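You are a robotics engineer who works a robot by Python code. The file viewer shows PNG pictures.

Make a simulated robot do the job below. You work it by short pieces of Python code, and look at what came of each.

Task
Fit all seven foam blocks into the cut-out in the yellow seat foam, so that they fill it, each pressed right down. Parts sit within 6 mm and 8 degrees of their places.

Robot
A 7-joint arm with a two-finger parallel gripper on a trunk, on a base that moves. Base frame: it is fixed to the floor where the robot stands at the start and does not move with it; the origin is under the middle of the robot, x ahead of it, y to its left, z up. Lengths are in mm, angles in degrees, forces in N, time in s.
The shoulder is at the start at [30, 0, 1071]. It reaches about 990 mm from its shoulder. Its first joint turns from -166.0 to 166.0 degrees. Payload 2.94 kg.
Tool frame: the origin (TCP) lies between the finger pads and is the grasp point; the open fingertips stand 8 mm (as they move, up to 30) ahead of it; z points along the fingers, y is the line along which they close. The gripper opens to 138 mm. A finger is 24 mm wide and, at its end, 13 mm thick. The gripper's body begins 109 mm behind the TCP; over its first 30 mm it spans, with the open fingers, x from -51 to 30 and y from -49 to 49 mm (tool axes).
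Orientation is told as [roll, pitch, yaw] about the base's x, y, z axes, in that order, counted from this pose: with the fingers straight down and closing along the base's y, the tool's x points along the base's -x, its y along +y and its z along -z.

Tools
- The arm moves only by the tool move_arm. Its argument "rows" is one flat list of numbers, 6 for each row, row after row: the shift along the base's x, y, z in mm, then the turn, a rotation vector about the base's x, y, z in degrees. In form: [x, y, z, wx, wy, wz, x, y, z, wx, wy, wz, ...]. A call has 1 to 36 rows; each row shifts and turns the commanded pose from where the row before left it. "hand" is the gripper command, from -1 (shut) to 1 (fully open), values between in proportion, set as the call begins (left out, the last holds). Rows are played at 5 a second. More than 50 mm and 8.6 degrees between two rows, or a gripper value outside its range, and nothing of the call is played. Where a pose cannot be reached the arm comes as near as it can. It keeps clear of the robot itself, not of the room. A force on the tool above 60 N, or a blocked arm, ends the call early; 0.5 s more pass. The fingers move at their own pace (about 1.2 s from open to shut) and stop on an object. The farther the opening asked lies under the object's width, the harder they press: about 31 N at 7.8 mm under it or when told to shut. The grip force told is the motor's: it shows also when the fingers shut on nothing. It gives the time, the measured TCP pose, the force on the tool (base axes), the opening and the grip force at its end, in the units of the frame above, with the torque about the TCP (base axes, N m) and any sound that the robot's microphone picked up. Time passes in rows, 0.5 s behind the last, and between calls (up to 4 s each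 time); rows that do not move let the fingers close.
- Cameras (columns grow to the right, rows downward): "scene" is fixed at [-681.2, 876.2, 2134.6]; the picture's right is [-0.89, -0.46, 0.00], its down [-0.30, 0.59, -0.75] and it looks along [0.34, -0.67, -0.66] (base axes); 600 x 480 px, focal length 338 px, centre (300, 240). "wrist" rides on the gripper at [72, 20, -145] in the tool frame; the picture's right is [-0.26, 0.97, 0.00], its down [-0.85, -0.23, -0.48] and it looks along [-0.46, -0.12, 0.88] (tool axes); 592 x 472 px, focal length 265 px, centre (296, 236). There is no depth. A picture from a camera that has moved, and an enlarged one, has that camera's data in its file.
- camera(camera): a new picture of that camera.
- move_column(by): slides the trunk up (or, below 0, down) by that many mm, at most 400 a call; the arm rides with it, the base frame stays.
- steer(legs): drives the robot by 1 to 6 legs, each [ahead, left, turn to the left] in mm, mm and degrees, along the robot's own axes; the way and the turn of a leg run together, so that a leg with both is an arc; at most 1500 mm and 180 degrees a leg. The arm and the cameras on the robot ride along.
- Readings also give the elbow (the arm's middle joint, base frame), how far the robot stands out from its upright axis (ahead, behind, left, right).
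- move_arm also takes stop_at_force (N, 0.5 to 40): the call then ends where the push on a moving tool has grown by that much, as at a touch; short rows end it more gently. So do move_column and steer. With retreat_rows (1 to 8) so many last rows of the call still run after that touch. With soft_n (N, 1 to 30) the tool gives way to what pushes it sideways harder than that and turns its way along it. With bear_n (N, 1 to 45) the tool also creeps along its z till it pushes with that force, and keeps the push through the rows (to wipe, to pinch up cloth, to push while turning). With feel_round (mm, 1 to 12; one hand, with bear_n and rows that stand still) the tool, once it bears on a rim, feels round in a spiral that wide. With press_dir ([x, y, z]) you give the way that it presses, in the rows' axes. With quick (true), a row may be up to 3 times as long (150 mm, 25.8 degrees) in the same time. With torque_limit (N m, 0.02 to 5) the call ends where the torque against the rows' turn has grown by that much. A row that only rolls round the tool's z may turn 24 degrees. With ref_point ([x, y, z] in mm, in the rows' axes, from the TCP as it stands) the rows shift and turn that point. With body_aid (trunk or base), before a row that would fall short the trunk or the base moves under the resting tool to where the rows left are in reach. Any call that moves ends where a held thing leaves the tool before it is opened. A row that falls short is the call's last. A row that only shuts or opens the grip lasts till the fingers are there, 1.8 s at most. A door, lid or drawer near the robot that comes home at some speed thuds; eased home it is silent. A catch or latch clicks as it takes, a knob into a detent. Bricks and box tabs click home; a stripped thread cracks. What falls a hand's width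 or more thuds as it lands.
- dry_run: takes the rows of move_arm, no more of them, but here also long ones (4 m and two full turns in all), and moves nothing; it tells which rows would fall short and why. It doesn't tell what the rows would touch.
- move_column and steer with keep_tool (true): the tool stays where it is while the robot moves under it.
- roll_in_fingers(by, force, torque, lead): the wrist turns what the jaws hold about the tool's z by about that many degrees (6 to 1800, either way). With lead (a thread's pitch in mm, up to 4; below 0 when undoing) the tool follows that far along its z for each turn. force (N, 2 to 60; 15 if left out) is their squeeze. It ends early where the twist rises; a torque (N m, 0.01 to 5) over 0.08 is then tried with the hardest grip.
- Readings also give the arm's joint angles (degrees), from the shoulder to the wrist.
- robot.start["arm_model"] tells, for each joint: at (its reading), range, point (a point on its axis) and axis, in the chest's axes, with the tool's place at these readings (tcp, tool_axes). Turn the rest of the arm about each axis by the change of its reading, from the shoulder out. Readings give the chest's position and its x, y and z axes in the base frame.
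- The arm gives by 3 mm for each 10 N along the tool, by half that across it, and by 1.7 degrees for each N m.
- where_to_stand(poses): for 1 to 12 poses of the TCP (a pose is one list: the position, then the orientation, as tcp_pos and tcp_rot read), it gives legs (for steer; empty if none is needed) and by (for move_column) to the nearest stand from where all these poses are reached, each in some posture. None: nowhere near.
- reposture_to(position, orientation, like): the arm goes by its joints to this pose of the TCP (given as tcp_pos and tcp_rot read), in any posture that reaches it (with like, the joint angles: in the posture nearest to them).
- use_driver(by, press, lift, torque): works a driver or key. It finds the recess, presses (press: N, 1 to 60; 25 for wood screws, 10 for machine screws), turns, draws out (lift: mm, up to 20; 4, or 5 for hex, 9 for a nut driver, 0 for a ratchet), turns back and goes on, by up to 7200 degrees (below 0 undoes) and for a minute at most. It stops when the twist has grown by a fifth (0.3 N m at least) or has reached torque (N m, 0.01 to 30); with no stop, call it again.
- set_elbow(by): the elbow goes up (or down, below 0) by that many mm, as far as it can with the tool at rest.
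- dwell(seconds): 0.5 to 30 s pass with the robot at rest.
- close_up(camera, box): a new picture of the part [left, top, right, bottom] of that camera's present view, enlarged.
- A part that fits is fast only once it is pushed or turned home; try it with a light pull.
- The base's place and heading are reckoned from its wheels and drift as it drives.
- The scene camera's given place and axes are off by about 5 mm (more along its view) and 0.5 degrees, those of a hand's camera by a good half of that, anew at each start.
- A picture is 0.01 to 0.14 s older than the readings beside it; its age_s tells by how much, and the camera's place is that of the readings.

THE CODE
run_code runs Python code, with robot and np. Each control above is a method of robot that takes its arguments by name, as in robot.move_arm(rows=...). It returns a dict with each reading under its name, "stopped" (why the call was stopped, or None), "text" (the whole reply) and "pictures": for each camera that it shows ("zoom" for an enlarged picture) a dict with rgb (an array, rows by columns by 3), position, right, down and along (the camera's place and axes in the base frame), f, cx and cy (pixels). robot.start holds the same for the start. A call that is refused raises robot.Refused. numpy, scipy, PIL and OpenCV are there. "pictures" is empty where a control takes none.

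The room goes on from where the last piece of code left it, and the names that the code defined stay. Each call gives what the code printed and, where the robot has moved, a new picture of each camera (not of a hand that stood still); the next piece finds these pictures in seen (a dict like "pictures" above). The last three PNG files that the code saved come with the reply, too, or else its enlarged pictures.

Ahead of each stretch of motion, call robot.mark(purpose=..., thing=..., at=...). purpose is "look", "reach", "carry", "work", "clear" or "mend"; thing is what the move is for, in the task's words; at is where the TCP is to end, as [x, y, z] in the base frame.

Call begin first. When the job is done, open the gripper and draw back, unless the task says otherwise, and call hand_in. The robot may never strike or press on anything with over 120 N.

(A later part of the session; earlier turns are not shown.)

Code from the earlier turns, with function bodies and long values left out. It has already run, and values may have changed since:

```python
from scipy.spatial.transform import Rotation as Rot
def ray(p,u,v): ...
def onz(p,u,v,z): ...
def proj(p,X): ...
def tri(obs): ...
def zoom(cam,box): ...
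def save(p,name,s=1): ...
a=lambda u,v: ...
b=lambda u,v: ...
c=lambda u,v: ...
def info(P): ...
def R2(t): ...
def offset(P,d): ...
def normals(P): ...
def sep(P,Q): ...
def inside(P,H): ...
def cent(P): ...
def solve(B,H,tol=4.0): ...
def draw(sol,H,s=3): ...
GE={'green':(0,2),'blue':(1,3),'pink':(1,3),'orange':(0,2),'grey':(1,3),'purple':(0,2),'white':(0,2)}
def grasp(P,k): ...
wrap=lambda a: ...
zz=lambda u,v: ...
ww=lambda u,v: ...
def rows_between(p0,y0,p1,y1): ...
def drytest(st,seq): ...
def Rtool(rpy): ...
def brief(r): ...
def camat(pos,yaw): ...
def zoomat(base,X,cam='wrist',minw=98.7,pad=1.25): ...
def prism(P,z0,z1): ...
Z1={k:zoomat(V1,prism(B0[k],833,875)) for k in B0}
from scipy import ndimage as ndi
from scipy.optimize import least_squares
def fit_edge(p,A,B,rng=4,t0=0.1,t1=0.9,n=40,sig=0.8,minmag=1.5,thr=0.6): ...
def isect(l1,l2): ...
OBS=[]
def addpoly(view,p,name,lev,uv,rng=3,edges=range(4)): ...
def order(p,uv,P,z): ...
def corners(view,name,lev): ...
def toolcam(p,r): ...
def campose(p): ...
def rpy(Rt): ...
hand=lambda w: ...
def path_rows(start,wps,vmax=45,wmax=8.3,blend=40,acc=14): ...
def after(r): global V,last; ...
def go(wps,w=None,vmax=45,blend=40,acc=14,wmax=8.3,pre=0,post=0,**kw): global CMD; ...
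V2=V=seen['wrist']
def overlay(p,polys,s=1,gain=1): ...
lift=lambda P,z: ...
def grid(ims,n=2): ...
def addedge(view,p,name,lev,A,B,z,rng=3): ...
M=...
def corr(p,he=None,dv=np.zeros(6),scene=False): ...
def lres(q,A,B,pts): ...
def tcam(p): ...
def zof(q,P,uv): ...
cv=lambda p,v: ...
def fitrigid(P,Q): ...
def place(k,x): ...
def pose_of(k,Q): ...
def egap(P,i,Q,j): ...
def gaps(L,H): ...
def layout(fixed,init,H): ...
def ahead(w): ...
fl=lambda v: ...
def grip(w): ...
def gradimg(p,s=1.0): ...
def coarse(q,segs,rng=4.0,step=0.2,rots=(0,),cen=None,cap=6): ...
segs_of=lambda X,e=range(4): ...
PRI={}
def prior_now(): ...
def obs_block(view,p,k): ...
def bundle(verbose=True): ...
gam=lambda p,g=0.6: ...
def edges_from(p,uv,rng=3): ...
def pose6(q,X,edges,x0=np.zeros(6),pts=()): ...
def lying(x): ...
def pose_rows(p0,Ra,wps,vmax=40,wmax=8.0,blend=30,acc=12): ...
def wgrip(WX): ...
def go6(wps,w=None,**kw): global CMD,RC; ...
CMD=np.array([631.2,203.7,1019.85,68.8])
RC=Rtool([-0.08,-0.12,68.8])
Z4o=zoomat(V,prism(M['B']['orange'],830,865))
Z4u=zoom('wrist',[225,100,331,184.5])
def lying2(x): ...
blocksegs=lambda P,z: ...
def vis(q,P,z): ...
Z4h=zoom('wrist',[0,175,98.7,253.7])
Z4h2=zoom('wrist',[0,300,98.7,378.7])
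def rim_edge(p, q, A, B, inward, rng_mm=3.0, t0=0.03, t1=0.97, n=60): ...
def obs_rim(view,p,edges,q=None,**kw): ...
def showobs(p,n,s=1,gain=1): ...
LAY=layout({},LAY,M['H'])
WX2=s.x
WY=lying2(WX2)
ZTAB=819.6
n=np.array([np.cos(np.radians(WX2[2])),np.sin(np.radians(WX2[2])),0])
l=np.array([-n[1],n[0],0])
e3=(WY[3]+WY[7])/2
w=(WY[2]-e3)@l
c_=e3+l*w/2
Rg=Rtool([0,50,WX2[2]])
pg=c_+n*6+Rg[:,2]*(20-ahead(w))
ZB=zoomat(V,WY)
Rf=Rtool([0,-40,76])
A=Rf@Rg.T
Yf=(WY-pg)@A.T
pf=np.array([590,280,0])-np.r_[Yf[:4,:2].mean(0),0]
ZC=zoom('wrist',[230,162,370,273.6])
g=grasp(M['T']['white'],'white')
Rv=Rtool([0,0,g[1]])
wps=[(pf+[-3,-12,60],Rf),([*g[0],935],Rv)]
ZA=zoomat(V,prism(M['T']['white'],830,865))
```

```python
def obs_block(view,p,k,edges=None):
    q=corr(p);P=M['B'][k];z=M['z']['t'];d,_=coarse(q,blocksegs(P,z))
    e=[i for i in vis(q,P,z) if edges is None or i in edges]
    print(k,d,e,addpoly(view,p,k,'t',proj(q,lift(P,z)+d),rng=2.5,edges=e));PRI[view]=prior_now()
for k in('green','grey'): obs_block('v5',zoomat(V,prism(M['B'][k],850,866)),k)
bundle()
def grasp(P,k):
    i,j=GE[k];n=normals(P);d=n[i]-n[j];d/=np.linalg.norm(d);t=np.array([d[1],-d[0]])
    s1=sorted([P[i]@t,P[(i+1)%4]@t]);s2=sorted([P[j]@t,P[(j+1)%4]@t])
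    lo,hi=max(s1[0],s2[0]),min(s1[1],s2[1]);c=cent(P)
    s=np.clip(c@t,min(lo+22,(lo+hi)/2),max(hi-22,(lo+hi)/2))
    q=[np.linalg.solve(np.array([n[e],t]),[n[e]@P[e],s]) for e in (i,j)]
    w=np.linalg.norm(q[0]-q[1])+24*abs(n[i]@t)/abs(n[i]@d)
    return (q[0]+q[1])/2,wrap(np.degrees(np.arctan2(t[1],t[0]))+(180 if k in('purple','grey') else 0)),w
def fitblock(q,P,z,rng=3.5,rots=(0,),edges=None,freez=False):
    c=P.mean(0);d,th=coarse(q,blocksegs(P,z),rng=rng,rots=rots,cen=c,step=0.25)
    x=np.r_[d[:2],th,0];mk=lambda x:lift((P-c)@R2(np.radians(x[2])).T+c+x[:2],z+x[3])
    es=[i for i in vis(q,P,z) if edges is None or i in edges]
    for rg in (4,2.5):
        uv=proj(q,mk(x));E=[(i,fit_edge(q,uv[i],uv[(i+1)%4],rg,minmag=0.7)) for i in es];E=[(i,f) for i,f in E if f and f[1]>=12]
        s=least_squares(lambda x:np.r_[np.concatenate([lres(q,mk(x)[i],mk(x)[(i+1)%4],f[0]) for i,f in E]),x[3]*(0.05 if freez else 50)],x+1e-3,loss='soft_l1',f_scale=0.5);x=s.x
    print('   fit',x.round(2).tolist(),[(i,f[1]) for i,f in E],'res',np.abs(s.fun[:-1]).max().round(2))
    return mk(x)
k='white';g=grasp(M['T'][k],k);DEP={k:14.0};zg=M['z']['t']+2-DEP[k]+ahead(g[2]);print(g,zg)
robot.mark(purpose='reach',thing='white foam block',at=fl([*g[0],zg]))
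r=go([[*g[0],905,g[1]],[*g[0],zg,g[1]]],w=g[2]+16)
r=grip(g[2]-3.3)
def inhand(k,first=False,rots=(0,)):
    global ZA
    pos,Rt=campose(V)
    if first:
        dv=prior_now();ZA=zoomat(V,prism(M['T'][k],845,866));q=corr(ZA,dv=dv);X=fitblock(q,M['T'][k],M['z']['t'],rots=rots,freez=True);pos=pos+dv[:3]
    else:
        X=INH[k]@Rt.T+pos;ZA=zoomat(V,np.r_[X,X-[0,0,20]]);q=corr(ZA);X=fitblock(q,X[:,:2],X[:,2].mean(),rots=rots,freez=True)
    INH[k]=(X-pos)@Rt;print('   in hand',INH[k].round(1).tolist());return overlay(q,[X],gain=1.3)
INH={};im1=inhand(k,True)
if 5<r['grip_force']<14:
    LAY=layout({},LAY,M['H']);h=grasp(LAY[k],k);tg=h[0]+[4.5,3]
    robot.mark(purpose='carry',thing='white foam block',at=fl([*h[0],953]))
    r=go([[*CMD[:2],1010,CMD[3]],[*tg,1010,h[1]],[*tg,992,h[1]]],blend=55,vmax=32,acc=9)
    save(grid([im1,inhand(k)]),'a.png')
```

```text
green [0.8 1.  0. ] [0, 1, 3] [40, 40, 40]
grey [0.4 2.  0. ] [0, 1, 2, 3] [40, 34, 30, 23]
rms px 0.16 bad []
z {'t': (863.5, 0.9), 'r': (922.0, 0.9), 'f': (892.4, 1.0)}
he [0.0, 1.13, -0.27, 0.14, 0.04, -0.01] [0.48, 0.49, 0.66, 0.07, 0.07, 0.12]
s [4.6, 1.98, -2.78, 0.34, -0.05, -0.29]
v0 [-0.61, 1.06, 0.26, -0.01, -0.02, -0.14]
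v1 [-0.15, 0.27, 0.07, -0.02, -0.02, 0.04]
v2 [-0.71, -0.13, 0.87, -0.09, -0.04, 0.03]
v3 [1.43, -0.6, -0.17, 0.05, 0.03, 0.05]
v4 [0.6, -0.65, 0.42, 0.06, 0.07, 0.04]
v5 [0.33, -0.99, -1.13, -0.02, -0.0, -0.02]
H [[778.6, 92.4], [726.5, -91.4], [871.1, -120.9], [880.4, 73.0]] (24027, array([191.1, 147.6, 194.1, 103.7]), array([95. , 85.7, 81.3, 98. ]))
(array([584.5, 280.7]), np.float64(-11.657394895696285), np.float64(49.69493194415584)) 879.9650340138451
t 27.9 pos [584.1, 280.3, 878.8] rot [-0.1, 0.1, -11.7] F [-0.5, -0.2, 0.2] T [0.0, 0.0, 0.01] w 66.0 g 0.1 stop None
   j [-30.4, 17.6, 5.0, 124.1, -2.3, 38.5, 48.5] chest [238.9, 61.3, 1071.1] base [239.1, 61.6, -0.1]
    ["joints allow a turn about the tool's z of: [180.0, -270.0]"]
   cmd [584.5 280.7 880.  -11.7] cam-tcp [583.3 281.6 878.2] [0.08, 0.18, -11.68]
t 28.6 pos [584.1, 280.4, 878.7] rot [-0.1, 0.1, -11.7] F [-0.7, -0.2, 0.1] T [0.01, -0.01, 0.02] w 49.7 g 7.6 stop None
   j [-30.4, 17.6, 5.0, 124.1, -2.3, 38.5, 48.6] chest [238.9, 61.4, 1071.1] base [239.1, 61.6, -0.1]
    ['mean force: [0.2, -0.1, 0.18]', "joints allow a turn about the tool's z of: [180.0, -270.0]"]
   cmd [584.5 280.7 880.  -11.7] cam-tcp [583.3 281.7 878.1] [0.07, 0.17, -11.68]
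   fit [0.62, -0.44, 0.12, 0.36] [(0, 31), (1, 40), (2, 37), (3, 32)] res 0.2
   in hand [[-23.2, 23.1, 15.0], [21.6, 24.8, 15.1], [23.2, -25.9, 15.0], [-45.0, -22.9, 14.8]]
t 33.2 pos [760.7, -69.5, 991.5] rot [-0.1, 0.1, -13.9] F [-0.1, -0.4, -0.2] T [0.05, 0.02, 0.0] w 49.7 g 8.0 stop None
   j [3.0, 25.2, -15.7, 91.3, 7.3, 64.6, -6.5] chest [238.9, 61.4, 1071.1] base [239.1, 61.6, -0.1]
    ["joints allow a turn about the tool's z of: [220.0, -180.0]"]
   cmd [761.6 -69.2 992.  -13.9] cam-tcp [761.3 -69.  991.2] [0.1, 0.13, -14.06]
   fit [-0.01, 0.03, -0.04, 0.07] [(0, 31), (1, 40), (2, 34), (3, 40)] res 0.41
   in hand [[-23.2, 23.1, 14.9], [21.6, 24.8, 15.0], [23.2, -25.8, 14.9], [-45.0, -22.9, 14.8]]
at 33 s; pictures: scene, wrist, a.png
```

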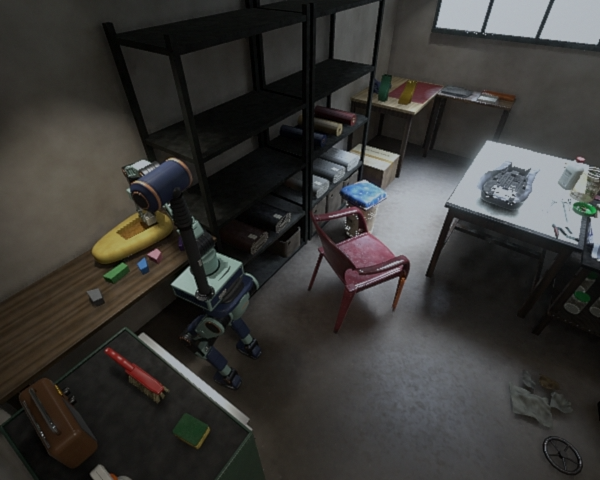

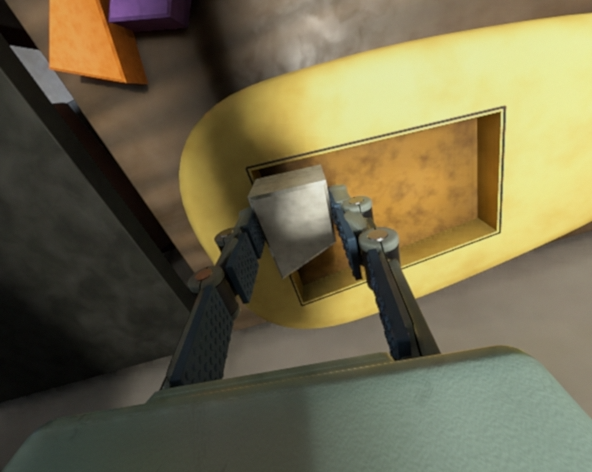

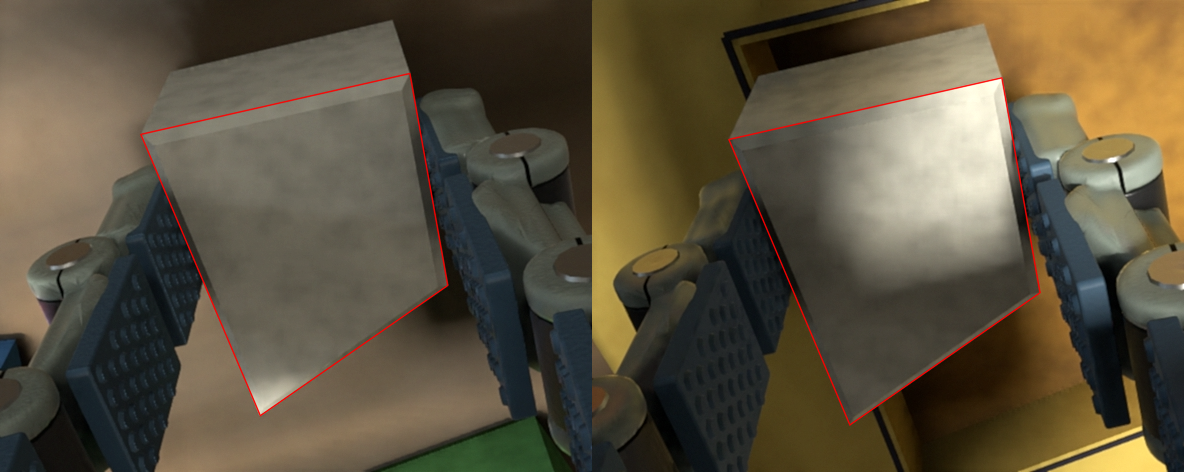

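```python
PRI['v6']=prior_now();n0=len(OBS)
ps=[zoom('wrist',[240,110,358,204]),zoom('wrist',[400,92,518,186]),zoom('wrist',[400,180,518,274]),zoom('wrist',[275,245,373.7,323.7])]
obs_rim('v6',ps[0],[0]);obs_rim('v6',ps[1],[0,3]);obs_rim('v6',ps[2],[2,3]);obs_rim('v6',ps[3],[2],t1=0.25);obs_rim('v6',ps[3],[1],t0=0.75)
save(grid([showobs(p,len(OBS)-n0) for p in ps]),'a.png')
bundle()
LAY=layout({},LAY,M['H']);print({k:v.round(1).tolist() for k,v in gaps(LAY,M['H']).items()})
pos,Rt=campose(V);dv=M['views']['v6'];pos=pos+dv[:3];Rt=Rot.from_rotvec(dv[3:],degrees=True).as_matrix()@Rt
X=INH['white']@Rt.T+pos;print(pos,rpy(Rt),X,gaps({'white':X[:,:2]},M['H']))
```

```text
rim [(0, 40, np.float64(-0.5))]
rim [(0, 40, np.float64(-0.6)), (3, 40, np.float64(0.0))]
rim [(2, 40, np.float64(1.2)), (3, 40, np.float64(0.0))]
rim [(2, 40, np.float64(1.3))]
rim [(1, 40, np.float64(1.1))]
rms px 0.16 bad []
z {'t': (863.4, 0.9), 'r': (922.1, 0.9), 'f': (892.4, 1.0)}
he [0.18, 1.21, -0.14, 0.15, 0.03, 0.02] [0.45, 0.44, 0.65, 0.07, 0.07, 0.1]
s [3.57, 3.13, -2.5, 0.33, -0.07, -0.32]
v0 [-0.88, 0.73, 0.4, -0.01, -0.03, -0.15]
v1 [-0.21, 0.06, 0.46, -0.03, -0.03, 0.04]
v2 [-0.72, -0.1, 1.01, -0.1, -0.04, 0.03]
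v3 [1.44, -0.57, -0.07, 0.05, 0.03, 0.05]
v4 [0.55, -0.69, 0.46, 0.06, 0.06, 0.02]
v5 [0.44, -1.1, -1.01, -0.02, -0.01, -0.03]
v6 [-0.13, 0.07, -0.6, -0.09, 0.02, 0.1]
H [[778.6, 92.2], [726.4, -91.8], [871.2, -121.4], [880.4, 72.7]] (24071, array([191.3, 147.8, 194.3, 103.7]), array([95. , 85.7, 81.2, 98.1]))
{('white', 'wall0'): [0.6, 0.5], ('white', 'wall1'): [0.7, 0.6], ('purple', 'wall1'): [0.7, 0.5], ('purple', 'wall2'): [0.7, 0.6], ('orange', 'wall2'): [0.6, 0.5], ('grey', 'wall0'): [0.7, 0.8], ('pink', 'wall0'): [0.7, 0.6], ('blue', 'wall2'): [1.0, 0.8], ('green', 'wall2'): [0.3, 0.2], ('green', 'wall3'): [0.6, 0.6], ('green', 'wall0'): [0.4, 0.3], ('white', 'purple'): [0.5, 0.5], ('white', 'grey'): [1.3, 1.1], ('purple', 'grey'): [1.3, 1.2], ('purple', 'orange'): [0.8, 0.6], ('orange', 'grey'): [0.6, 0.5], ('orange', 'blue'): [1.2, 1.4], ('grey', 'blue'): [1.5, 1.6], ('grey', 'pink'): [0.6, 0.7], ('pink', 'blue'): [0.6, 0.7], ('pink', 'green'): [1.3, 1.3], ('blue', 'green'): [0.6, 0.5]}
[761.2 -68.9 990.6] [  0.    0.1 -14. ] [[ 789.3  -52.1  975.6]
 [ 746.2  -39.6  975.6]
 [ 732.4  -88.4  975.7]
 [ 799.3 -102.   975.7]] {('white', 'wall0'): array([4.9, 4.9]), ('white', 'wall1'): array([4.6, 4.6])}
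at 33 s; pictures: a.png
```

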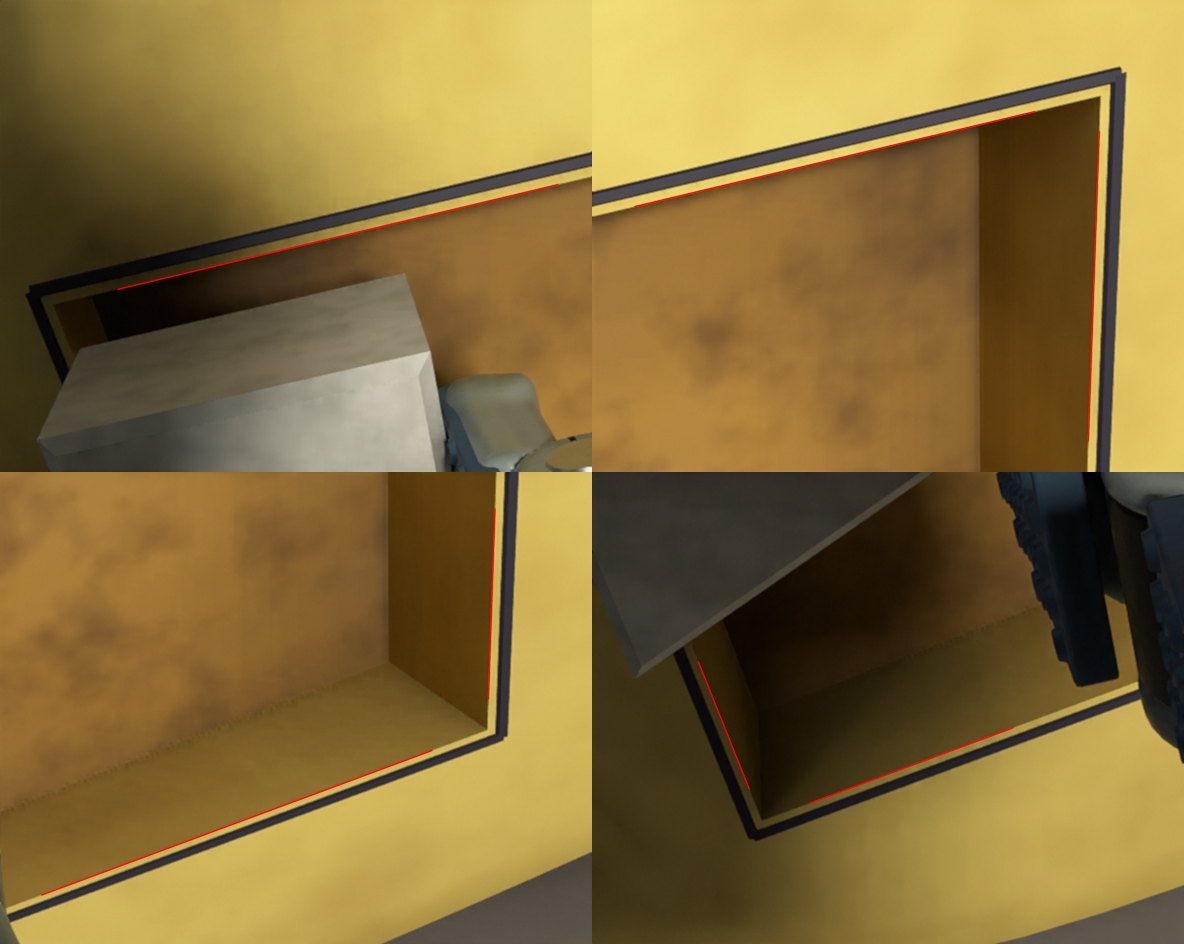

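```python
LINE=[3.0,0.3]
def line_pts(p,q,i,rng=3.0,step=2.0):
    Hl=offset(M['H'],LINE[0]);z=M['z']['r']+LINE[1];A,B=lift(Hl,z)[[i,(i+1)%4]];nn=np.r_[normals(M['H'])[i],0];L=np.linalg.norm(B-A)
    ts=np.arange(6,L-6,step)/L;ds=0.05;ss=np.arange(-rng-3,rng+3,ds);uv=proj(q,A+ts[:,None,None]*(B-A)+ss[None,:,None]*nn)
    im=p['rgb'].astype(np.float32);ok=(uv.min((1,2))>1)&(uv[...,0].max(1)<im.shape[1]-1)&(uv[...,1].max(1)<im.shape[0]-1)
    out=[]
    for u in uv[ok]:
        pr=np.stack([ndi.map_coordinates(im[...,c],[u[:,1]-.5,u[:,0]-.5],order=1) for c in range(3)],1);y=ndi.gaussian_filter1d(pr[:,0]+pr[:,1],2)
        c=np.arange(60,len(ss)-60);sc=np.minimum(y[c-38],y[c+38])/(np.maximum(np.maximum(y[c-12],y[c+12]),y[c])+5);j=c[sc.argmax()]
        a_,b_=pr[j-40:j-35].mean(0),pr[j+35:j+40].mean(0)
        if sc.max()<1.7 or a_[2]>0.75*a_[1] or b_[2]>0.75*b_[1] or abs(np.log(y[j-38]/y[j+38]))>0.35 or pr[j,2]<0.6*pr[j,0]: continue
        g=np.gradient(y);j0=j-36+g[j-36:j].argmin();j1=j+g[j:j+36].argmax()
        if not 1.6<(j1-j0)*ds<3.1: continue
        out.append((u[j0]+u[j1])/2)
    return np.array(out).reshape(-1,2)
D=[]
for v,p in [('v1',Z1['hole']),('v4',Z4h),('v4',Z4h2)]+[('v6',p) for p in ps]:
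    for i in range(4):
        pt=line_pts(p,cv(p,v),i)
        if len(pt)>3: D.append((cv(p,v),i,pt))
def f(x):
    X=lift(offset(M['H'],x[0]),M['z']['r']+x[1]);return np.concatenate([lres(q,X[i],X[(i+1)%4],pt) for q,i,pt in D])
s=least_squares(f,LINE,loss='soft_l1',f_scale=0.5);LINE=list(s.x);print(s.x.round(2).tolist(),s.fun.std(),[(i,len(pt)) for q,i,pt in D])
def tiles(X,w=130,m=9):
    uv=proj(corr(V),X);uv=uv[(uv[:,0]>3)&(uv[:,0]<589)&(uv[:,1]>3)&(uv[:,1]<380)];h=w*472/592;out=[]
    while len(uv)>2:
        best=None
        for cx in np.arange(w/2,592-w/2+1,7):
            for cy in np.arange(h/2,400,7):
                ins=(abs(uv[:,0]-cx)<w/2-m)&(abs(uv[:,1]-cy)<h/2-m)
                if best is None or ins.sum()>best[0].sum(): best=(ins,cx,cy)
        if best[0].sum()<3: break
        out.append(zoom('wrist',[best[1]-w/2,best[2]-h/2,best[1]+w/2,best[2]+h/2]));uv=uv[~best[0]]
    return out
def locate():
    global DV,POS,RT
    X=lift(offset(M['H'],LINE[0]),M['z']['r']+LINE[1]);pri=prior_now()
    ps=tiles(np.concatenate([np.linspace(X[i],X[(i+1)%4],30) for i in range(4)]))
    D=[(p,i,line_pts(p,corr(p,dv=pri),i)) for p in ps for i in range(4)];D=[d for d in D if len(d[2])>=3]
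    f=lambda x:np.concatenate([lres(corr(p,dv=x),X[i],X[(i+1)%4],pt)/0.8 for p,i,pt in D]+[(x-pri)/[1,1,1,.1,.1,.15]])
    s=least_squares(f,pri+1e-3,loss='soft_l1');DV=s.x
    pos,Rt=campose(V);POS=pos+DV[:3];RT=Rot.from_rotvec(DV[3:],degrees=True).as_matrix()@Rt
    print('   locate',[sum(len(d[2]) for d in D if d[1]==i) for i in range(4)],'med',np.median(np.abs(s.fun[:-6])).round(2),'pos',POS,rpy(RT).round(2).tolist(),'cmd-pos',CMD[:3]-POS)
locate()
def target(k,Q,zb):
    X=INH[k]@RT.T;th=fitrigid(X[:,:2],Q);p=Q.mean(0)-R2(th)@X[:,:2].mean(0)
    return CMD+np.r_[p-POS[:2],zb+44-X[:,2].mean()-POS[2],np.degrees(th)]
def snug(k,placed,want):
    x0=pose_of(k,LAY[k])
    def f(x):
        G=gaps({**placed,k:place(k,x0+x)},M['H']);return np.concatenate([(G[(k,o)] if (k,o) in G else G[(o,k)])-v for o,v in want.items()])
    return place(k,x0+least_squares(f,np.zeros(3)).x)
def showgaps(L,k=None): print('   gaps',{'-'.join(kk):v.round(1).tolist() for kk,v in gaps(L,M['H']).items() if k is None or k in kk})
PL={}
Q=snug('white',PL,{'wall0':0.1,'wall1':0.1});print(target('white',Q,M['z']['f']+1),CMD)
```

```text
[2.51, 0.07] 0.5696788667468651 [(0, 93), (1, 72), (3, 49), (0, 23), (1, 24), (0, 20), (0, 42), (1, 4), (0, 35), (3, 27), (2, 43), (3, 22), (1, 19), (2, 34)]
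   locate [104, 28, 78, 56] med 0.13 pos [761.4 -69.4 990.7] [0.16, 0.3, -13.85] cmd-pos [0.2 0.2 1.3]
[755.6 -72.1 953.6 -14.1] [761.6 -69.2 992.  -13.9]
at 33 s; pictures: 117_zoom.png, 118_zoom.png, 119_zoom.png
```

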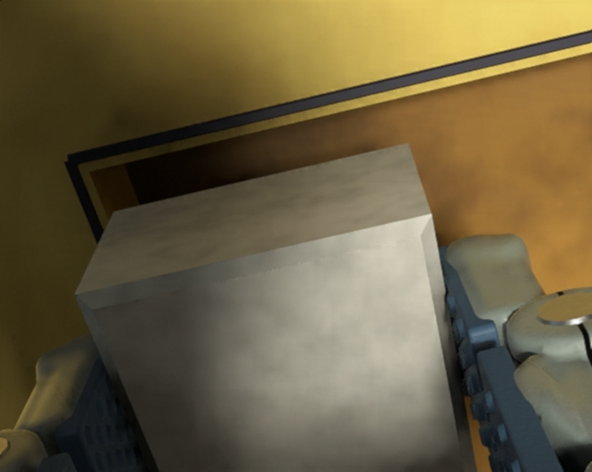

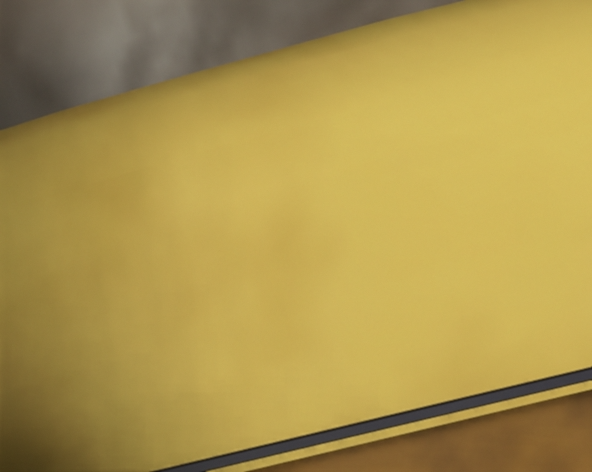

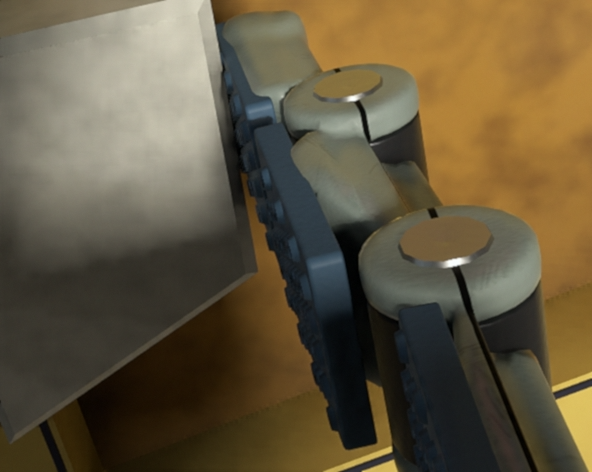

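```python
X=lift(offset(M['H'],LINE[0]),M['z']['r']+LINE[1])
for q,i,pt in D:
    e=lres(q,X[i],X[(i+1)%4],pt);print(i,len(pt),np.round([np.median(e[:len(e)//3+1]),np.median(e[-len(e)//3:]),e.std()],2).tolist())
k='white';t=target(k,Q,M['z']['f']+1.2)
robot.mark(purpose='carry',thing='white foam block',at=fl(t[:3]))
r=go([t+[3.5,2,8,0],t+[0.3,0.2,0,0]],vmax=10,acc=6,blend=4,stop_at_force=8)
locate();im=inhand(k);X=INH[k]@RT.T+POS;showgaps({k:X[:,:2]});print(X[:,2]-44-M['z']['f']);save(im,'a.png',1.5)
```

```text
0 93 [0.05, -0.49, 0.27]
1 72 [-0.29, 0.05, 0.16]
3 49 [0.18, 0.33, 0.16]
0 23 [-0.19, -0.35, 0.11]
1 24 [-1.23, -1.08, 0.11]
0 20 [0.43, 0.2, 0.15]
0 42 [-0.64, -1.26, 0.28]
1 4 [-0.5, -0.5, 0.07]
0 35 [0.73, 0.02, 0.27]
3 27 [1.06, 1.17, 0.15]
2 43 [-0.02, 0.3, 0.14]
3 22 [0.66, 0.87, 0.14]
1 19 [0.17, 0.3, 0.11]
2 34 [-0.8, -0.48, 0.16]
t 35.2 pos [756.1, -70.0, 953.8] rot [-0.1, 0.1, -14.0] F [0.2, -0.5, -0.6] T [0.0, -0.03, 0.01] w 49.7 g 8.3 stop None
   j [3.6, 26.8, -15.3, 95.4, 8.0, 59.0, -7.5] chest [239.0, 61.4, 1071.1] base [239.1, 61.6, -0.1]
    ["joints allow a turn about the tool's z of: [220.0, -220.0]"]
   cmd [755.9 -71.9 953.8 -14.1] cam-tcp [756.  -70.9 954.9] [0.04, 0.05, -14.1]
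   locate [98, 32, 91, 47] med 0.15 pos [755.9 -71.5 953.9] [0.18, 0.25, -13.92] cmd-pos [-0.  -0.4 -0.1]
   fit [-0.19, 0.12, 0.06, -0.06] [(0, 27), (1, 40), (2, 31), (3, 40)] res 0.29
   in hand [[-23.0, 23.2, 15.0], [21.8, 24.9, 15.0], [23.4, -25.8, 15.0], [-44.8, -22.8, 14.9]]
   gaps {'white-wall0': [0.2, 0.3], 'white-wall1': [1.1, 1.3]}
[2.5 2.6 2.5 2.3]
at 35 s; pictures: scene, wrist, a.png
```

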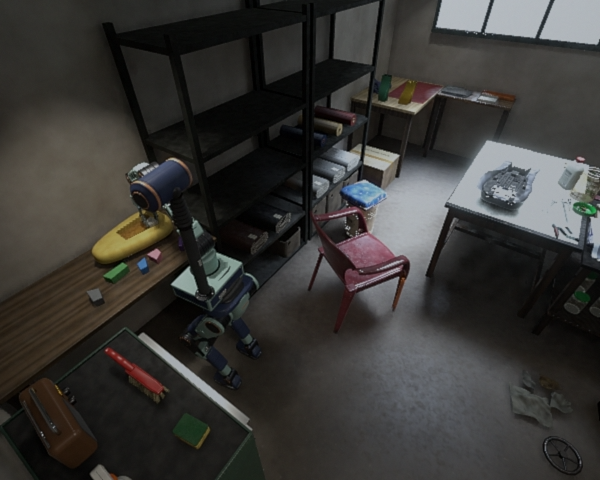

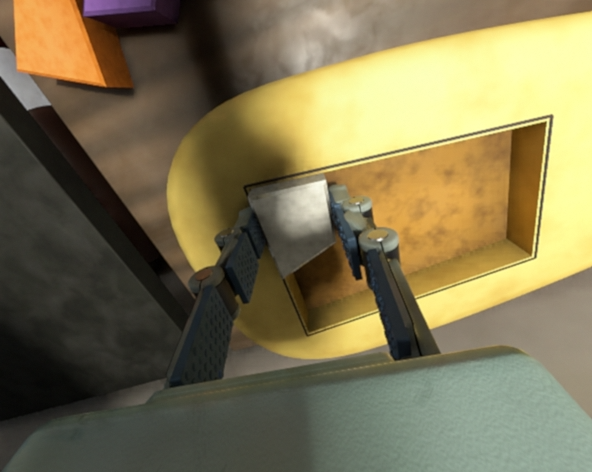

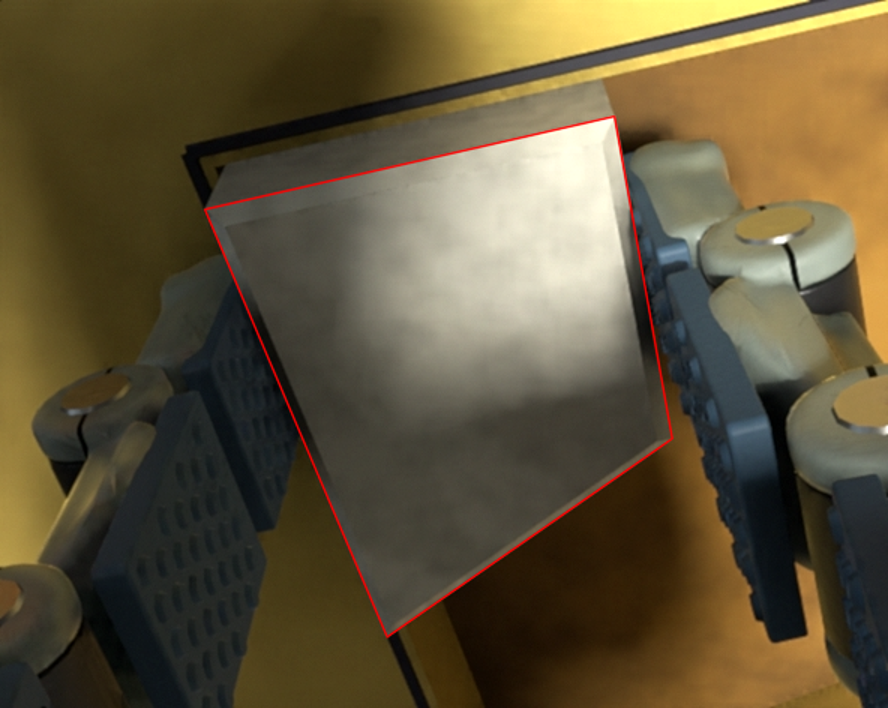

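```python
Q=snug('white',PL,{'wall0':0.0,'wall1':-0.1});t=target(k,Q,M['z']['f']-1.0);print(t-CMD)
robot.mark(purpose='work',thing='white foam block',at=fl(t[:3]))
r=go([t],vmax=3,acc=3,post=0)
locate();im=inhand(k);X=INH[k]@RT.T+POS;showgaps({k:X[:,:2]});print(X[:,2]-44-M['z']['f'])
robot.mark(purpose='clear',thing='white foam block',at=fl([*CMD[:2],1000]))
r=grip(60)
def seated(k,P=None,edges=None,rng=2.5):
    P=PL[k] if P is None else P;z=M['z']['f']+44;p=zoomat(V,prism(P,z-16,z+2));q=corr(p,dv=DV)
    X=fitblock(q,P,z,rng=rng,edges=edges,freez=edges is None);PL[k]=X[:,:2];print('  ',k,'above floor',(X[0,2]-z).round(1));return overlay(q,[X],gain=1.3)
locate();im2=seated(k,X[:,:2]);showgaps(PL)
# purple and orange as they lie now
q=cv(Z4u,'v4');Pm=np.array([onz(q,u/1.5,v/1.5,M['z']['t'])[:2] for u,v in [(84,404),(731,493),(777,189),(81,72)]]);print(info(Pm))
Xp=fitblock(q,place('purple',pose_of('purple',Pm)),M['z']['t'],rots=(-1,0,1));M['T']['purple']=Xp[:,:2]
q2=cv(Z4o,'v4');Xo=fitblock(q2,M['B']['orange']+[0,-6],M['z']['t'],rng=5,rots=(-2,-1,0,1,2));M['T']['orange']=Xo[:,:2]
print(grasp(M['T']['purple'],'purple'),grasp(M['T']['orange'],'orange'))
save(grid([im,im2,overlay(q,[Xp]),overlay(q2,[Xo])]),'a.png')
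```

```text
[-0.5 -1.2 -3.5 -0.1]
t 35.8 pos [756.9, -71.2, 952.2] rot [-0.1, 0.0, -13.9] F [0.0, 1.8, 4.1] T [-0.07, 0.06, -0.03] w 49.7 g 7.8 stop None
   j [3.7, 27.0, -15.2, 95.5, 8.0, 58.6, -7.6] chest [238.7, 61.7, 1071.2] base [239.1, 61.6, -0.1]
    ["joints allow a turn about the tool's z of: [220.0, -220.0]"]
   cmd [755.4 -73.1 950.4 -14.2] cam-tcp [755.9 -71.5 951.4] [0.03, 0.01, -14.04]
   locate [98, 33, 86, 52] med 0.14 pos [755.7 -71.8 952. ] [0.16, 0.17, -13.87] cmd-pos [-0.4 -1.2 -1.6]
   fit [-0.01, 0.01, -0.01, 0.03] [(0, 25), (1, 40), (2, 29), (3, 40)] res 0.33
   in hand [[-23.0, 23.2, 15.0], [21.8, 24.9, 15.0], [23.4, -25.8, 15.0], [-44.8, -22.8, 14.9]]
   gaps {'white-wall0': [0.1, 0.2], 'white-wall1': [0.7, 0.9]}
[0.6 0.7 0.6 0.4]
t 36.8 pos [756.8, -71.4, 952.2] rot [-0.2, 0.1, -14.0] F [0.3, -0.3, 0.0] T [-0.01, 0.01, 0.02] w 59.5 g 0.0 stop None
   j [3.6, 26.9, -15.3, 95.5, 7.9, 58.7, -7.5] chest [238.9, 61.4, 1071.1] base [239.1, 61.6, -0.1]
    ['mean force: [-0.35, 0.14, -0.02]', "joints allow a turn about the tool's z of: [220.0, -220.0]"]
   cmd [755.4 -73.1 950.4 -14.2] cam-tcp [754.4 -70.6 952.2] [-0.0, 0.13, -14.17]
   locate [107, 33, 100, 45] med 0.14 pos [755.7 -72.  952. ] [0.11, 0.25, -13.92] cmd-pos [-0.3 -1.1 -1.6]
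   fit [0.28, -0.21, 0.01, -0.57] [(0, 40), (1, 40), (2, 40), (3, 40)] res 0.24
   white above floor -0.6
   gaps {'white-wall0': [0.4, 0.5], 'white-wall1': [0.5, 0.8]}
(3615, array([77.9, 39.9, 92. , 51. ]), array([112.9,  81.1, 103.6,  62.3]))
   fit [0.1, 0.07, 0.1, 0.0] [(0, 40), (1, 40), (3, 40)] res 0.54
   fit [-0.52, 1.25, -1.07, -0.0] [(0, 40), (3, 40)] res 0.03
(array([562.7, -87.2]), np.float64(129.47434537664708), np.float64(43.6683717171123)) (array([ 574.7, -168.3]), np.float64(56.5826321921472), np.float64(58.65383213980728))
at 37 s; pictures: scene, wrist, a.png
```

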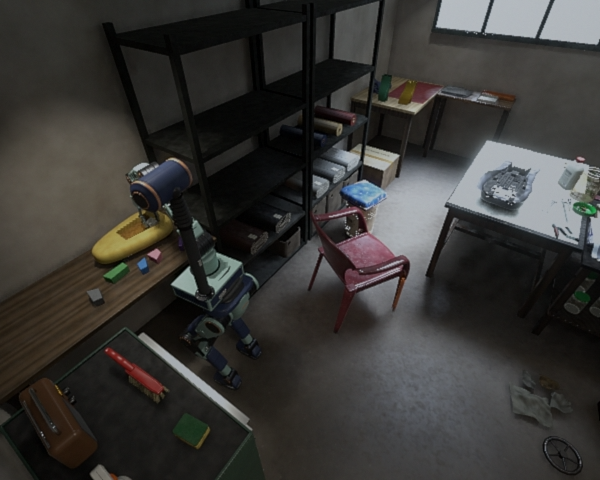

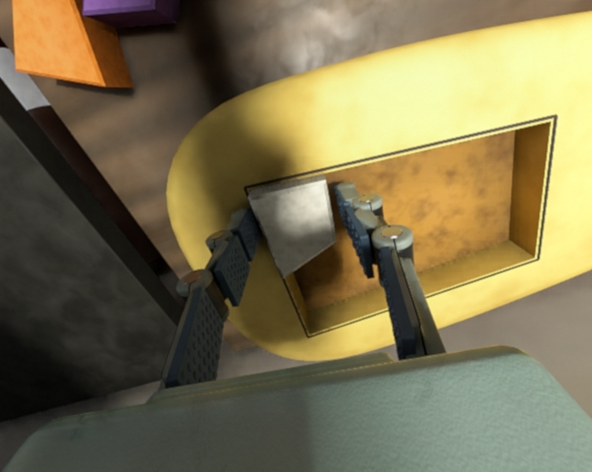

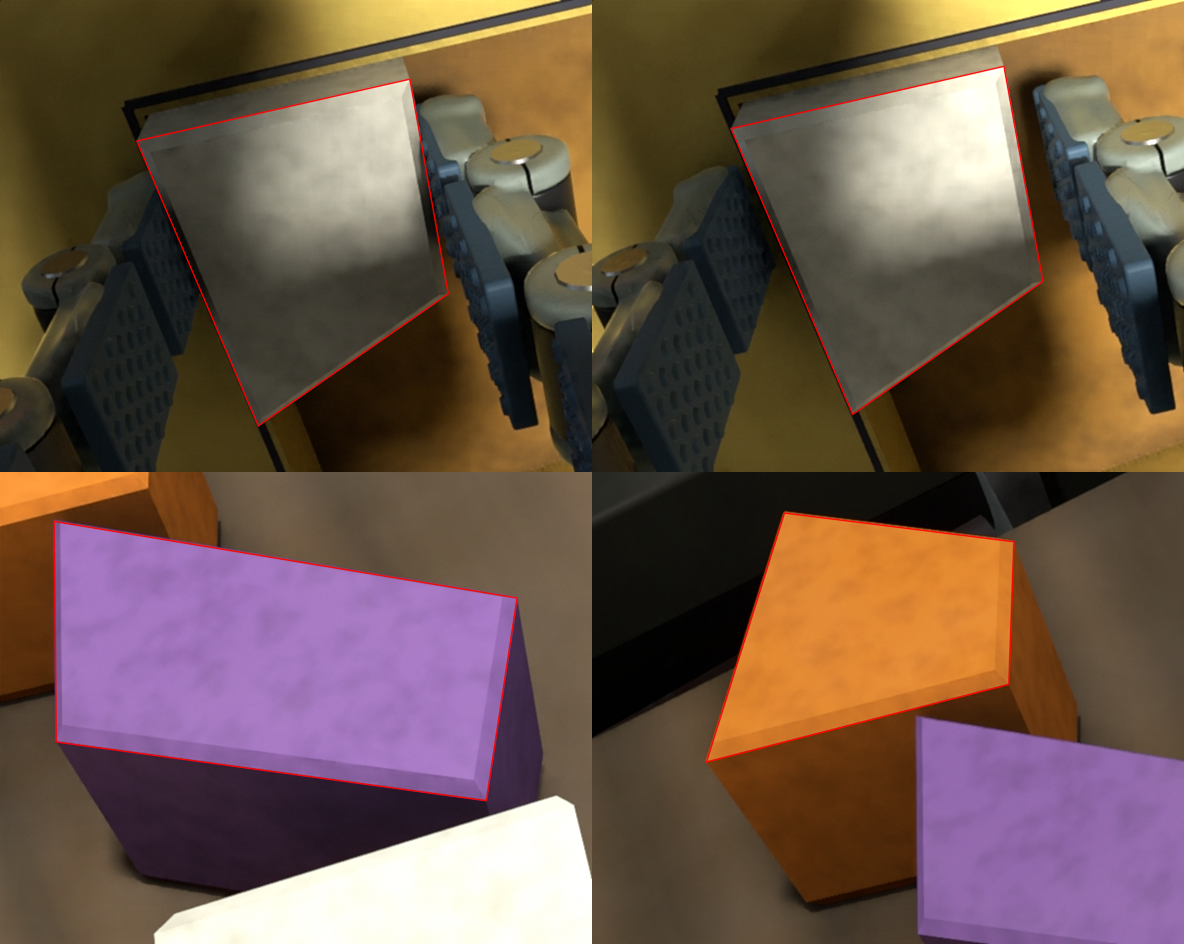

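```python
def dry(wps): return robot.dry_run(rows=path_rows(CMD,wps))['text']
def fetch(k,dep,yaw=None,zc=1000,wd=16):
    g=grasp(M['T'][k],k);DEP[k]=dep;zg=M['z']['t']+2-dep+ahead(g[2])+0.5;y=g[1] if yaw is None else yaw+wrap(g[1]-yaw)
    wps=[[*CMD[:2],zc,CMD[3]],[*g[0],965,y],[*g[0],zg,y]];d=dry(wps);print(g,zg,d)
    assert 'every row' in d
    robot.mark(purpose='reach',thing=k+' foam block',at=fl([*g[0],zg]))
    r=go(wps,w=g[2]+wd,blend=30,acc=11)
    p=zoomat(V,prism(M['T'][k],845,866));q=corr(p,dv=prior_now());X=fitblock(q,M['T'][k],M['z']['t'],rots=(-2,0,2));M['T'][k]=X[:,:2]
    print('   grasp now',grasp(M['T'][k],k));return overlay(q,[X],gain=1.3)
im=fetch('purple',13.5);save(im,'a.png',1.5)
```

```text
(array([562.7, -87.2]), np.float64(129.47434537664708), np.float64(43.6683717171123)) 881.3905374674916 every row is in reach
t 42.0 pos [563.0, -87.6, 880.0] rot [0.0, -0.1, 129.5] F [0.3, -0.4, 0.3] T [-0.03, -0.01, 0.01] w 59.5 g 0.1 stop None
   j [23.2, 10.8, -4.0, 134.2, 1.4, 35.3, -157.9] chest [238.9, 61.4, 1071.1] base [239.1, 61.6, -0.1]
    ["joints allow a turn about the tool's z of: [360.0, -20.0]"]
   cmd [562.7 -87.2 881.4 129.5] cam-tcp [561.6 -89.8 881.1] [0.02, -0.18, 129.37]
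   fit [0.81, 1.38, -0.12, 0.0] [(0, 40), (1, 38), (2, 40), (3, 40)] res 1.31
   grasp now (array([563.5, -85.8]), np.float64(129.35405233408045), np.float64(43.66837171711235))
at 42 s; pictures: scene, wrist, a.png
```

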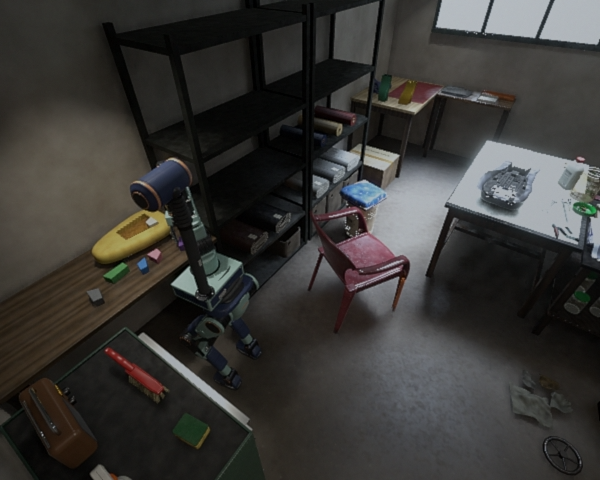

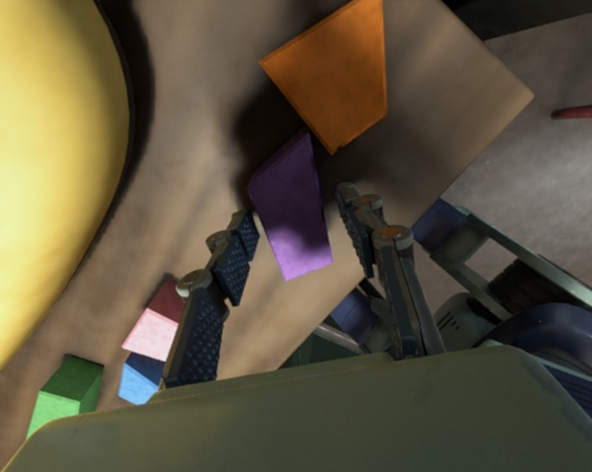

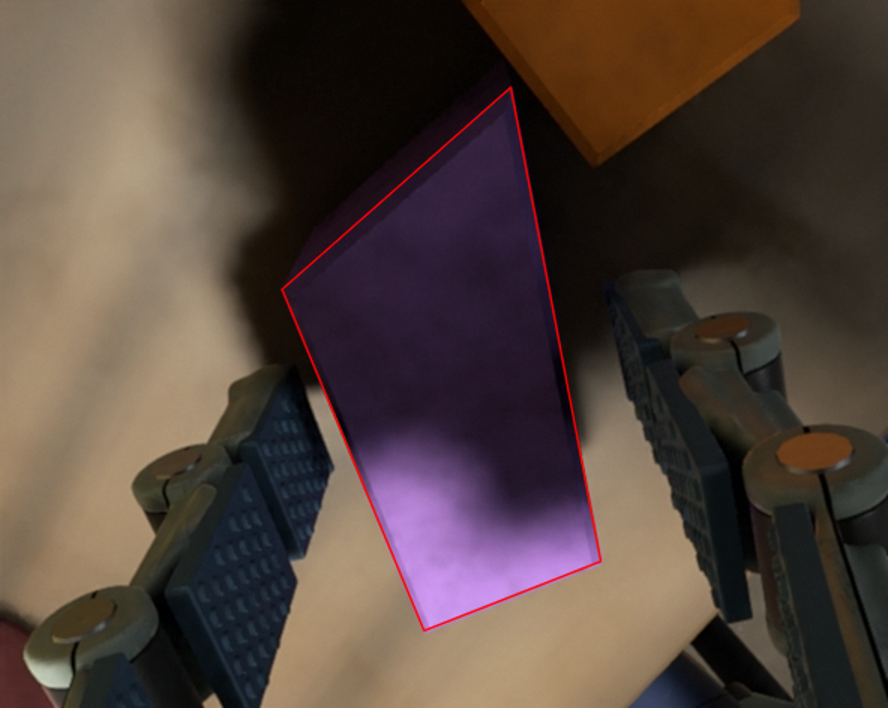

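```python
p=zoomat(V,prism(M['T']['orange'],850,866));q=corr(p,dv=prior_now());Xo=fitblock(q,M['T']['orange'],M['z']['t'],rots=(-2,0,2));M['T']['orange']=Xo[:,:2];print(grasp(Xo[:,:2],'orange'))
def carry(k,Qin,zb,under=3.3,ztop=1012):
    global POS,RT
    g=grasp(M['T'][k],k);r=grip(g[2]-under);ims=[inhand(k,True,rots=(-4,-2,0,2,4))]
    if not 4.5<r['grip_force']<14: save(ims[0],'a.png');raise RuntimeError('grip force')
    dv=prior_now();X=INH[k]@Rtool([0,0,CMD[3]]).T;th=fitrigid(X[:,:2],Qin);p=Qin.mean(0)-R2(th)@X[:,:2].mean(0);y=wrap(CMD[3]+np.degrees(th))
    z=zb+44+INH[k][:,2].mean()+0.7
    robot.mark(purpose='carry',thing=k+' foam block',at=fl([*p,z]))
    r=go([[*CMD[:2],ztop,CMD[3]],[*p,max(ztop,z+14),y],[*p,z,y]],blend=50,vmax=32,acc=9)
    if r['stopped']: return
    locate();ims.append(inhand(k,rots=(-1,0,1)));state(k);save(grid(ims),'a.png')
def state(k):
    X=INH[k]@RT.T+POS;showgaps({**PL,k:X[:,:2]},k);print('   bottom above floor',(X[:,2].mean()-44-M['z']['f']).round(1),'tips z',(POS[2]-ahead(last['width'])).round(1));return X
def entry(k,side,d):
    # pose with gap d on the 'side' contacts and equal gaps on the others
    x0=pose_of(k,LAY[k])
    def f(x):
        G={(kk[1] if kk[0]==k else kk[0]):v for kk,v in gaps({**PL,k:place(k,x0+np.r_[x[:2],0])},M['H']).items() if k in kk}
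        return np.concatenate([v-(d if o in side else x[2]) for o,v in G.items()])
    s=least_squares(f,np.zeros(3)+1e-3);Q=place(k,x0+np.r_[s.x[:2],0]);showgaps({**PL,k:Q},k);return Q
k='purple';Qin=entry(k,['wall1'],8);carry(k,Qin,944)
```

```text
fit [0.67, 1.03, -0.19, 0.0] [(0, 40), (1, 38), (2, 32), (3, 40)] res 2.01
(array([ 575.3, -167.3]), np.float64(56.392472850694105), np.float64(58.65383213980734))
   gaps {'purple-wall1': [8.1, 7.9], 'purple-wall2': [1.6, 1.5], 'white-purple': [1.5, 1.6]}
t 43.1 pos [563.1, -87.6, 880.2] rot [0.0, 0.0, 129.5] F [-0.7, -0.4, 0.5] T [-0.01, 0.0, -0.02] w 43.6 g 8.5 stop None
   j [23.3, 10.7, -4.0, 134.2, 1.4, 35.2, -157.9] chest [238.9, 61.4, 1071.1] base [239.1, 61.6, -0.1]
    ['mean force: [0.03, -0.09, 0.14]', "joints allow a turn about the tool's z of: [360.0, -20.0]"]
   cmd [562.7 -87.2 881.4 129.5] cam-tcp [561.8 -89.8 881.3] [-0.04, -0.14, 129.38]
   fit [-1.04, -1.34, -0.49, 0.93] [(0, 36), (1, 37), (2, 36), (3, 40)] res 0.26
   in hand [[29.6, -22.9, 16.5], [-48.0, -20.4, 16.7], [-40.7, 18.8, 16.7], [50.8, 23.3, 16.5]]
t 48.6 pos [825.9, -81.3, 1004.1] rot [-0.1, 0.0, -13.4] F [-0.1, -0.4, -0.3] T [0.0, 0.03, 0.01] w 43.6 g 9.0 stop None
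   j [5.5, 35.3, -14.3, 72.7, 8.6, 73.1, -6.5] chest [238.9, 61.4, 1071.1] base [239.1, 61.6, -0.1]
    ["joints allow a turn about the tool's z of: [200.0, -180.0]"]
   cmd [ 828.   -82.  1005.3  -13.5] cam-tcp [ 827.6  -81.6 1004. ] [0.04, 0.07, -13.47]
   locate [78, 0, 58, 79] med 0.1 pos [ 827.5  -82.4 1003.5] [0.26, 0.26, -13.39] cmd-pos [0.5 0.4 1.8]
   fit [0.22, -0.06, 0.07, -0.39] [(0, 37), (1, 37), (2, 34), (3, 37)] res 0.27
   in hand [[29.3, -22.9, 17.0], [-48.3, -20.4, 16.9], [-40.9, 18.8, 17.0], [50.6, 23.3, 17.1]]
   gaps {'purple-wall1': [7.6, 7.6], 'purple-wall2': [1.8, 1.9], 'white-purple': [1.1, 1.1]}
   bottom above floor 50.1 tips z 974.6
at 49 s; pictures: scene, wrist, a.png
```

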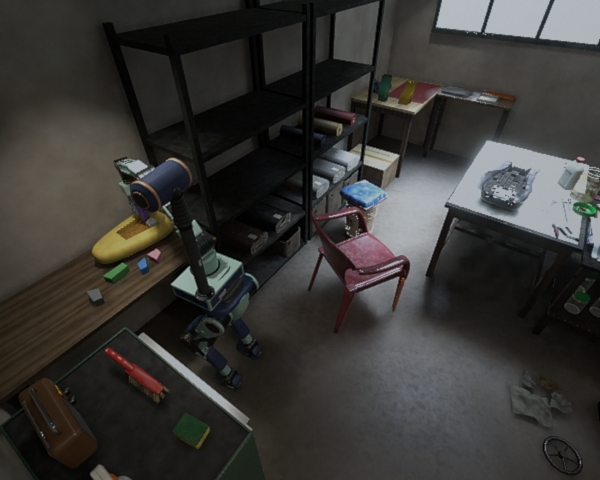

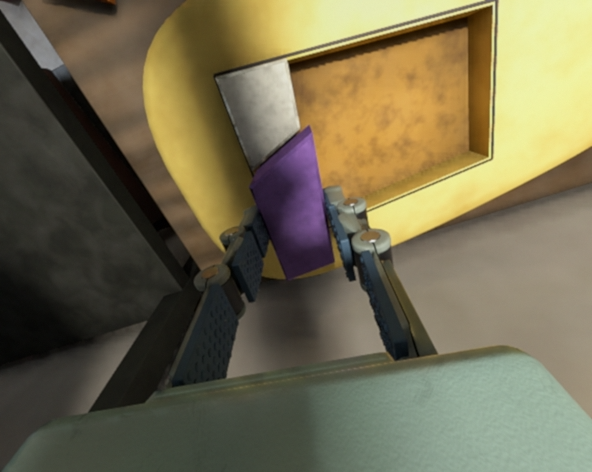

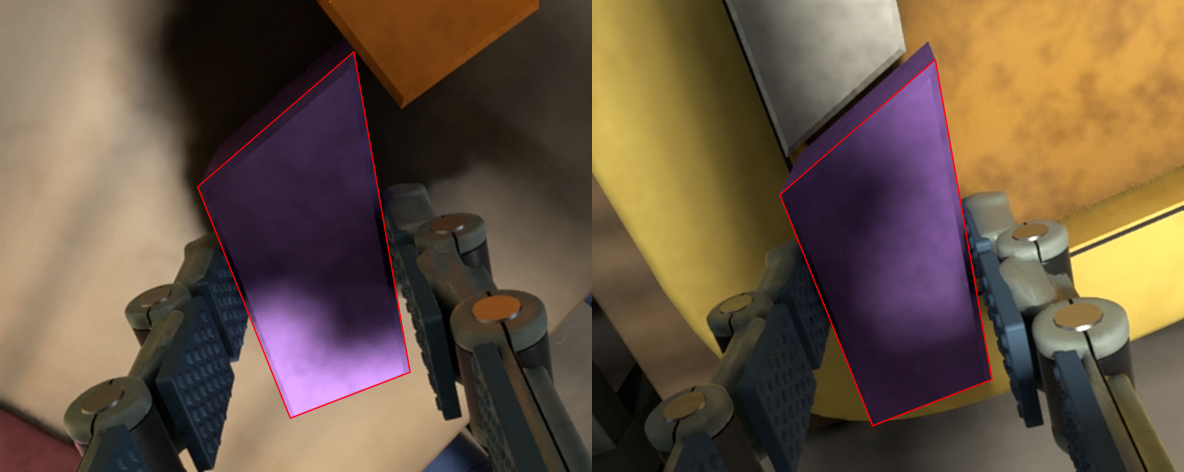

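```python
ZF=M['z']['f']
Q=entry(k,['wall1'],0.2)
t0=target(k,Qin,ZF+46);t1=target(k,Qin,ZF+6);t2=target(k,Q,ZF+1.5)
robot.mark(purpose='carry',thing=k+' foam block',at=fl(t2[:3]))
r=go([t0,t1,t2],vmax=6,acc=5,blend=3,stop_at_force=7)
locate();im=inhand(k);X=state(k);save(im,'a.png',1.5)
```

```text
gaps {'purple-wall1': [0.3, 0.1], 'purple-wall2': [0.6, 0.5], 'white-purple': [0.4, 0.7]}
t 51.2 pos [829.4, -90.6, 955.9] rot [0.0, 0.0, -13.3] F [-0.4, 0.5, -0.7] T [0.0, -0.02, -0.02] w 43.6 g 9.0 stop None
   j [6.5, 38.1, -13.7, 76.1, 9.2, 66.8, -7.8] chest [238.9, 61.3, 1071.1] base [239.1, 61.6, -0.1]
    ["joints allow a turn about the tool's z of: [200.0, -200.0]"]
   cmd [829.  -89.7 956.7 -13.6] cam-tcp [830.9 -90.4 955.2] [0.09, -0.01, -13.3]
   locate [19, 0, 54, 41] med 0.1 pos [828.9 -89.8 954.9] [0.17, 0.07, -13.35] cmd-pos [0.1 0.1 1.8]
   fit [-0.19, 0.15, -0.02, 0.57] [(0, 37), (1, 40), (2, 31), (3, 40)] res 0.26
   in hand [[29.5, -22.8, 16.4], [-48.1, -20.3, 16.4], [-40.7, 18.9, 16.5], [50.8, 23.4, 16.4]]
   gaps {'purple-wall1': [0.7, 0.7], 'purple-wall2': [0.2, 0.3], 'white-purple': [0.8, 0.9]}
   bottom above floor 2.1 tips z 926.0
at 51 s; pictures: scene, wrist, a.png
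```

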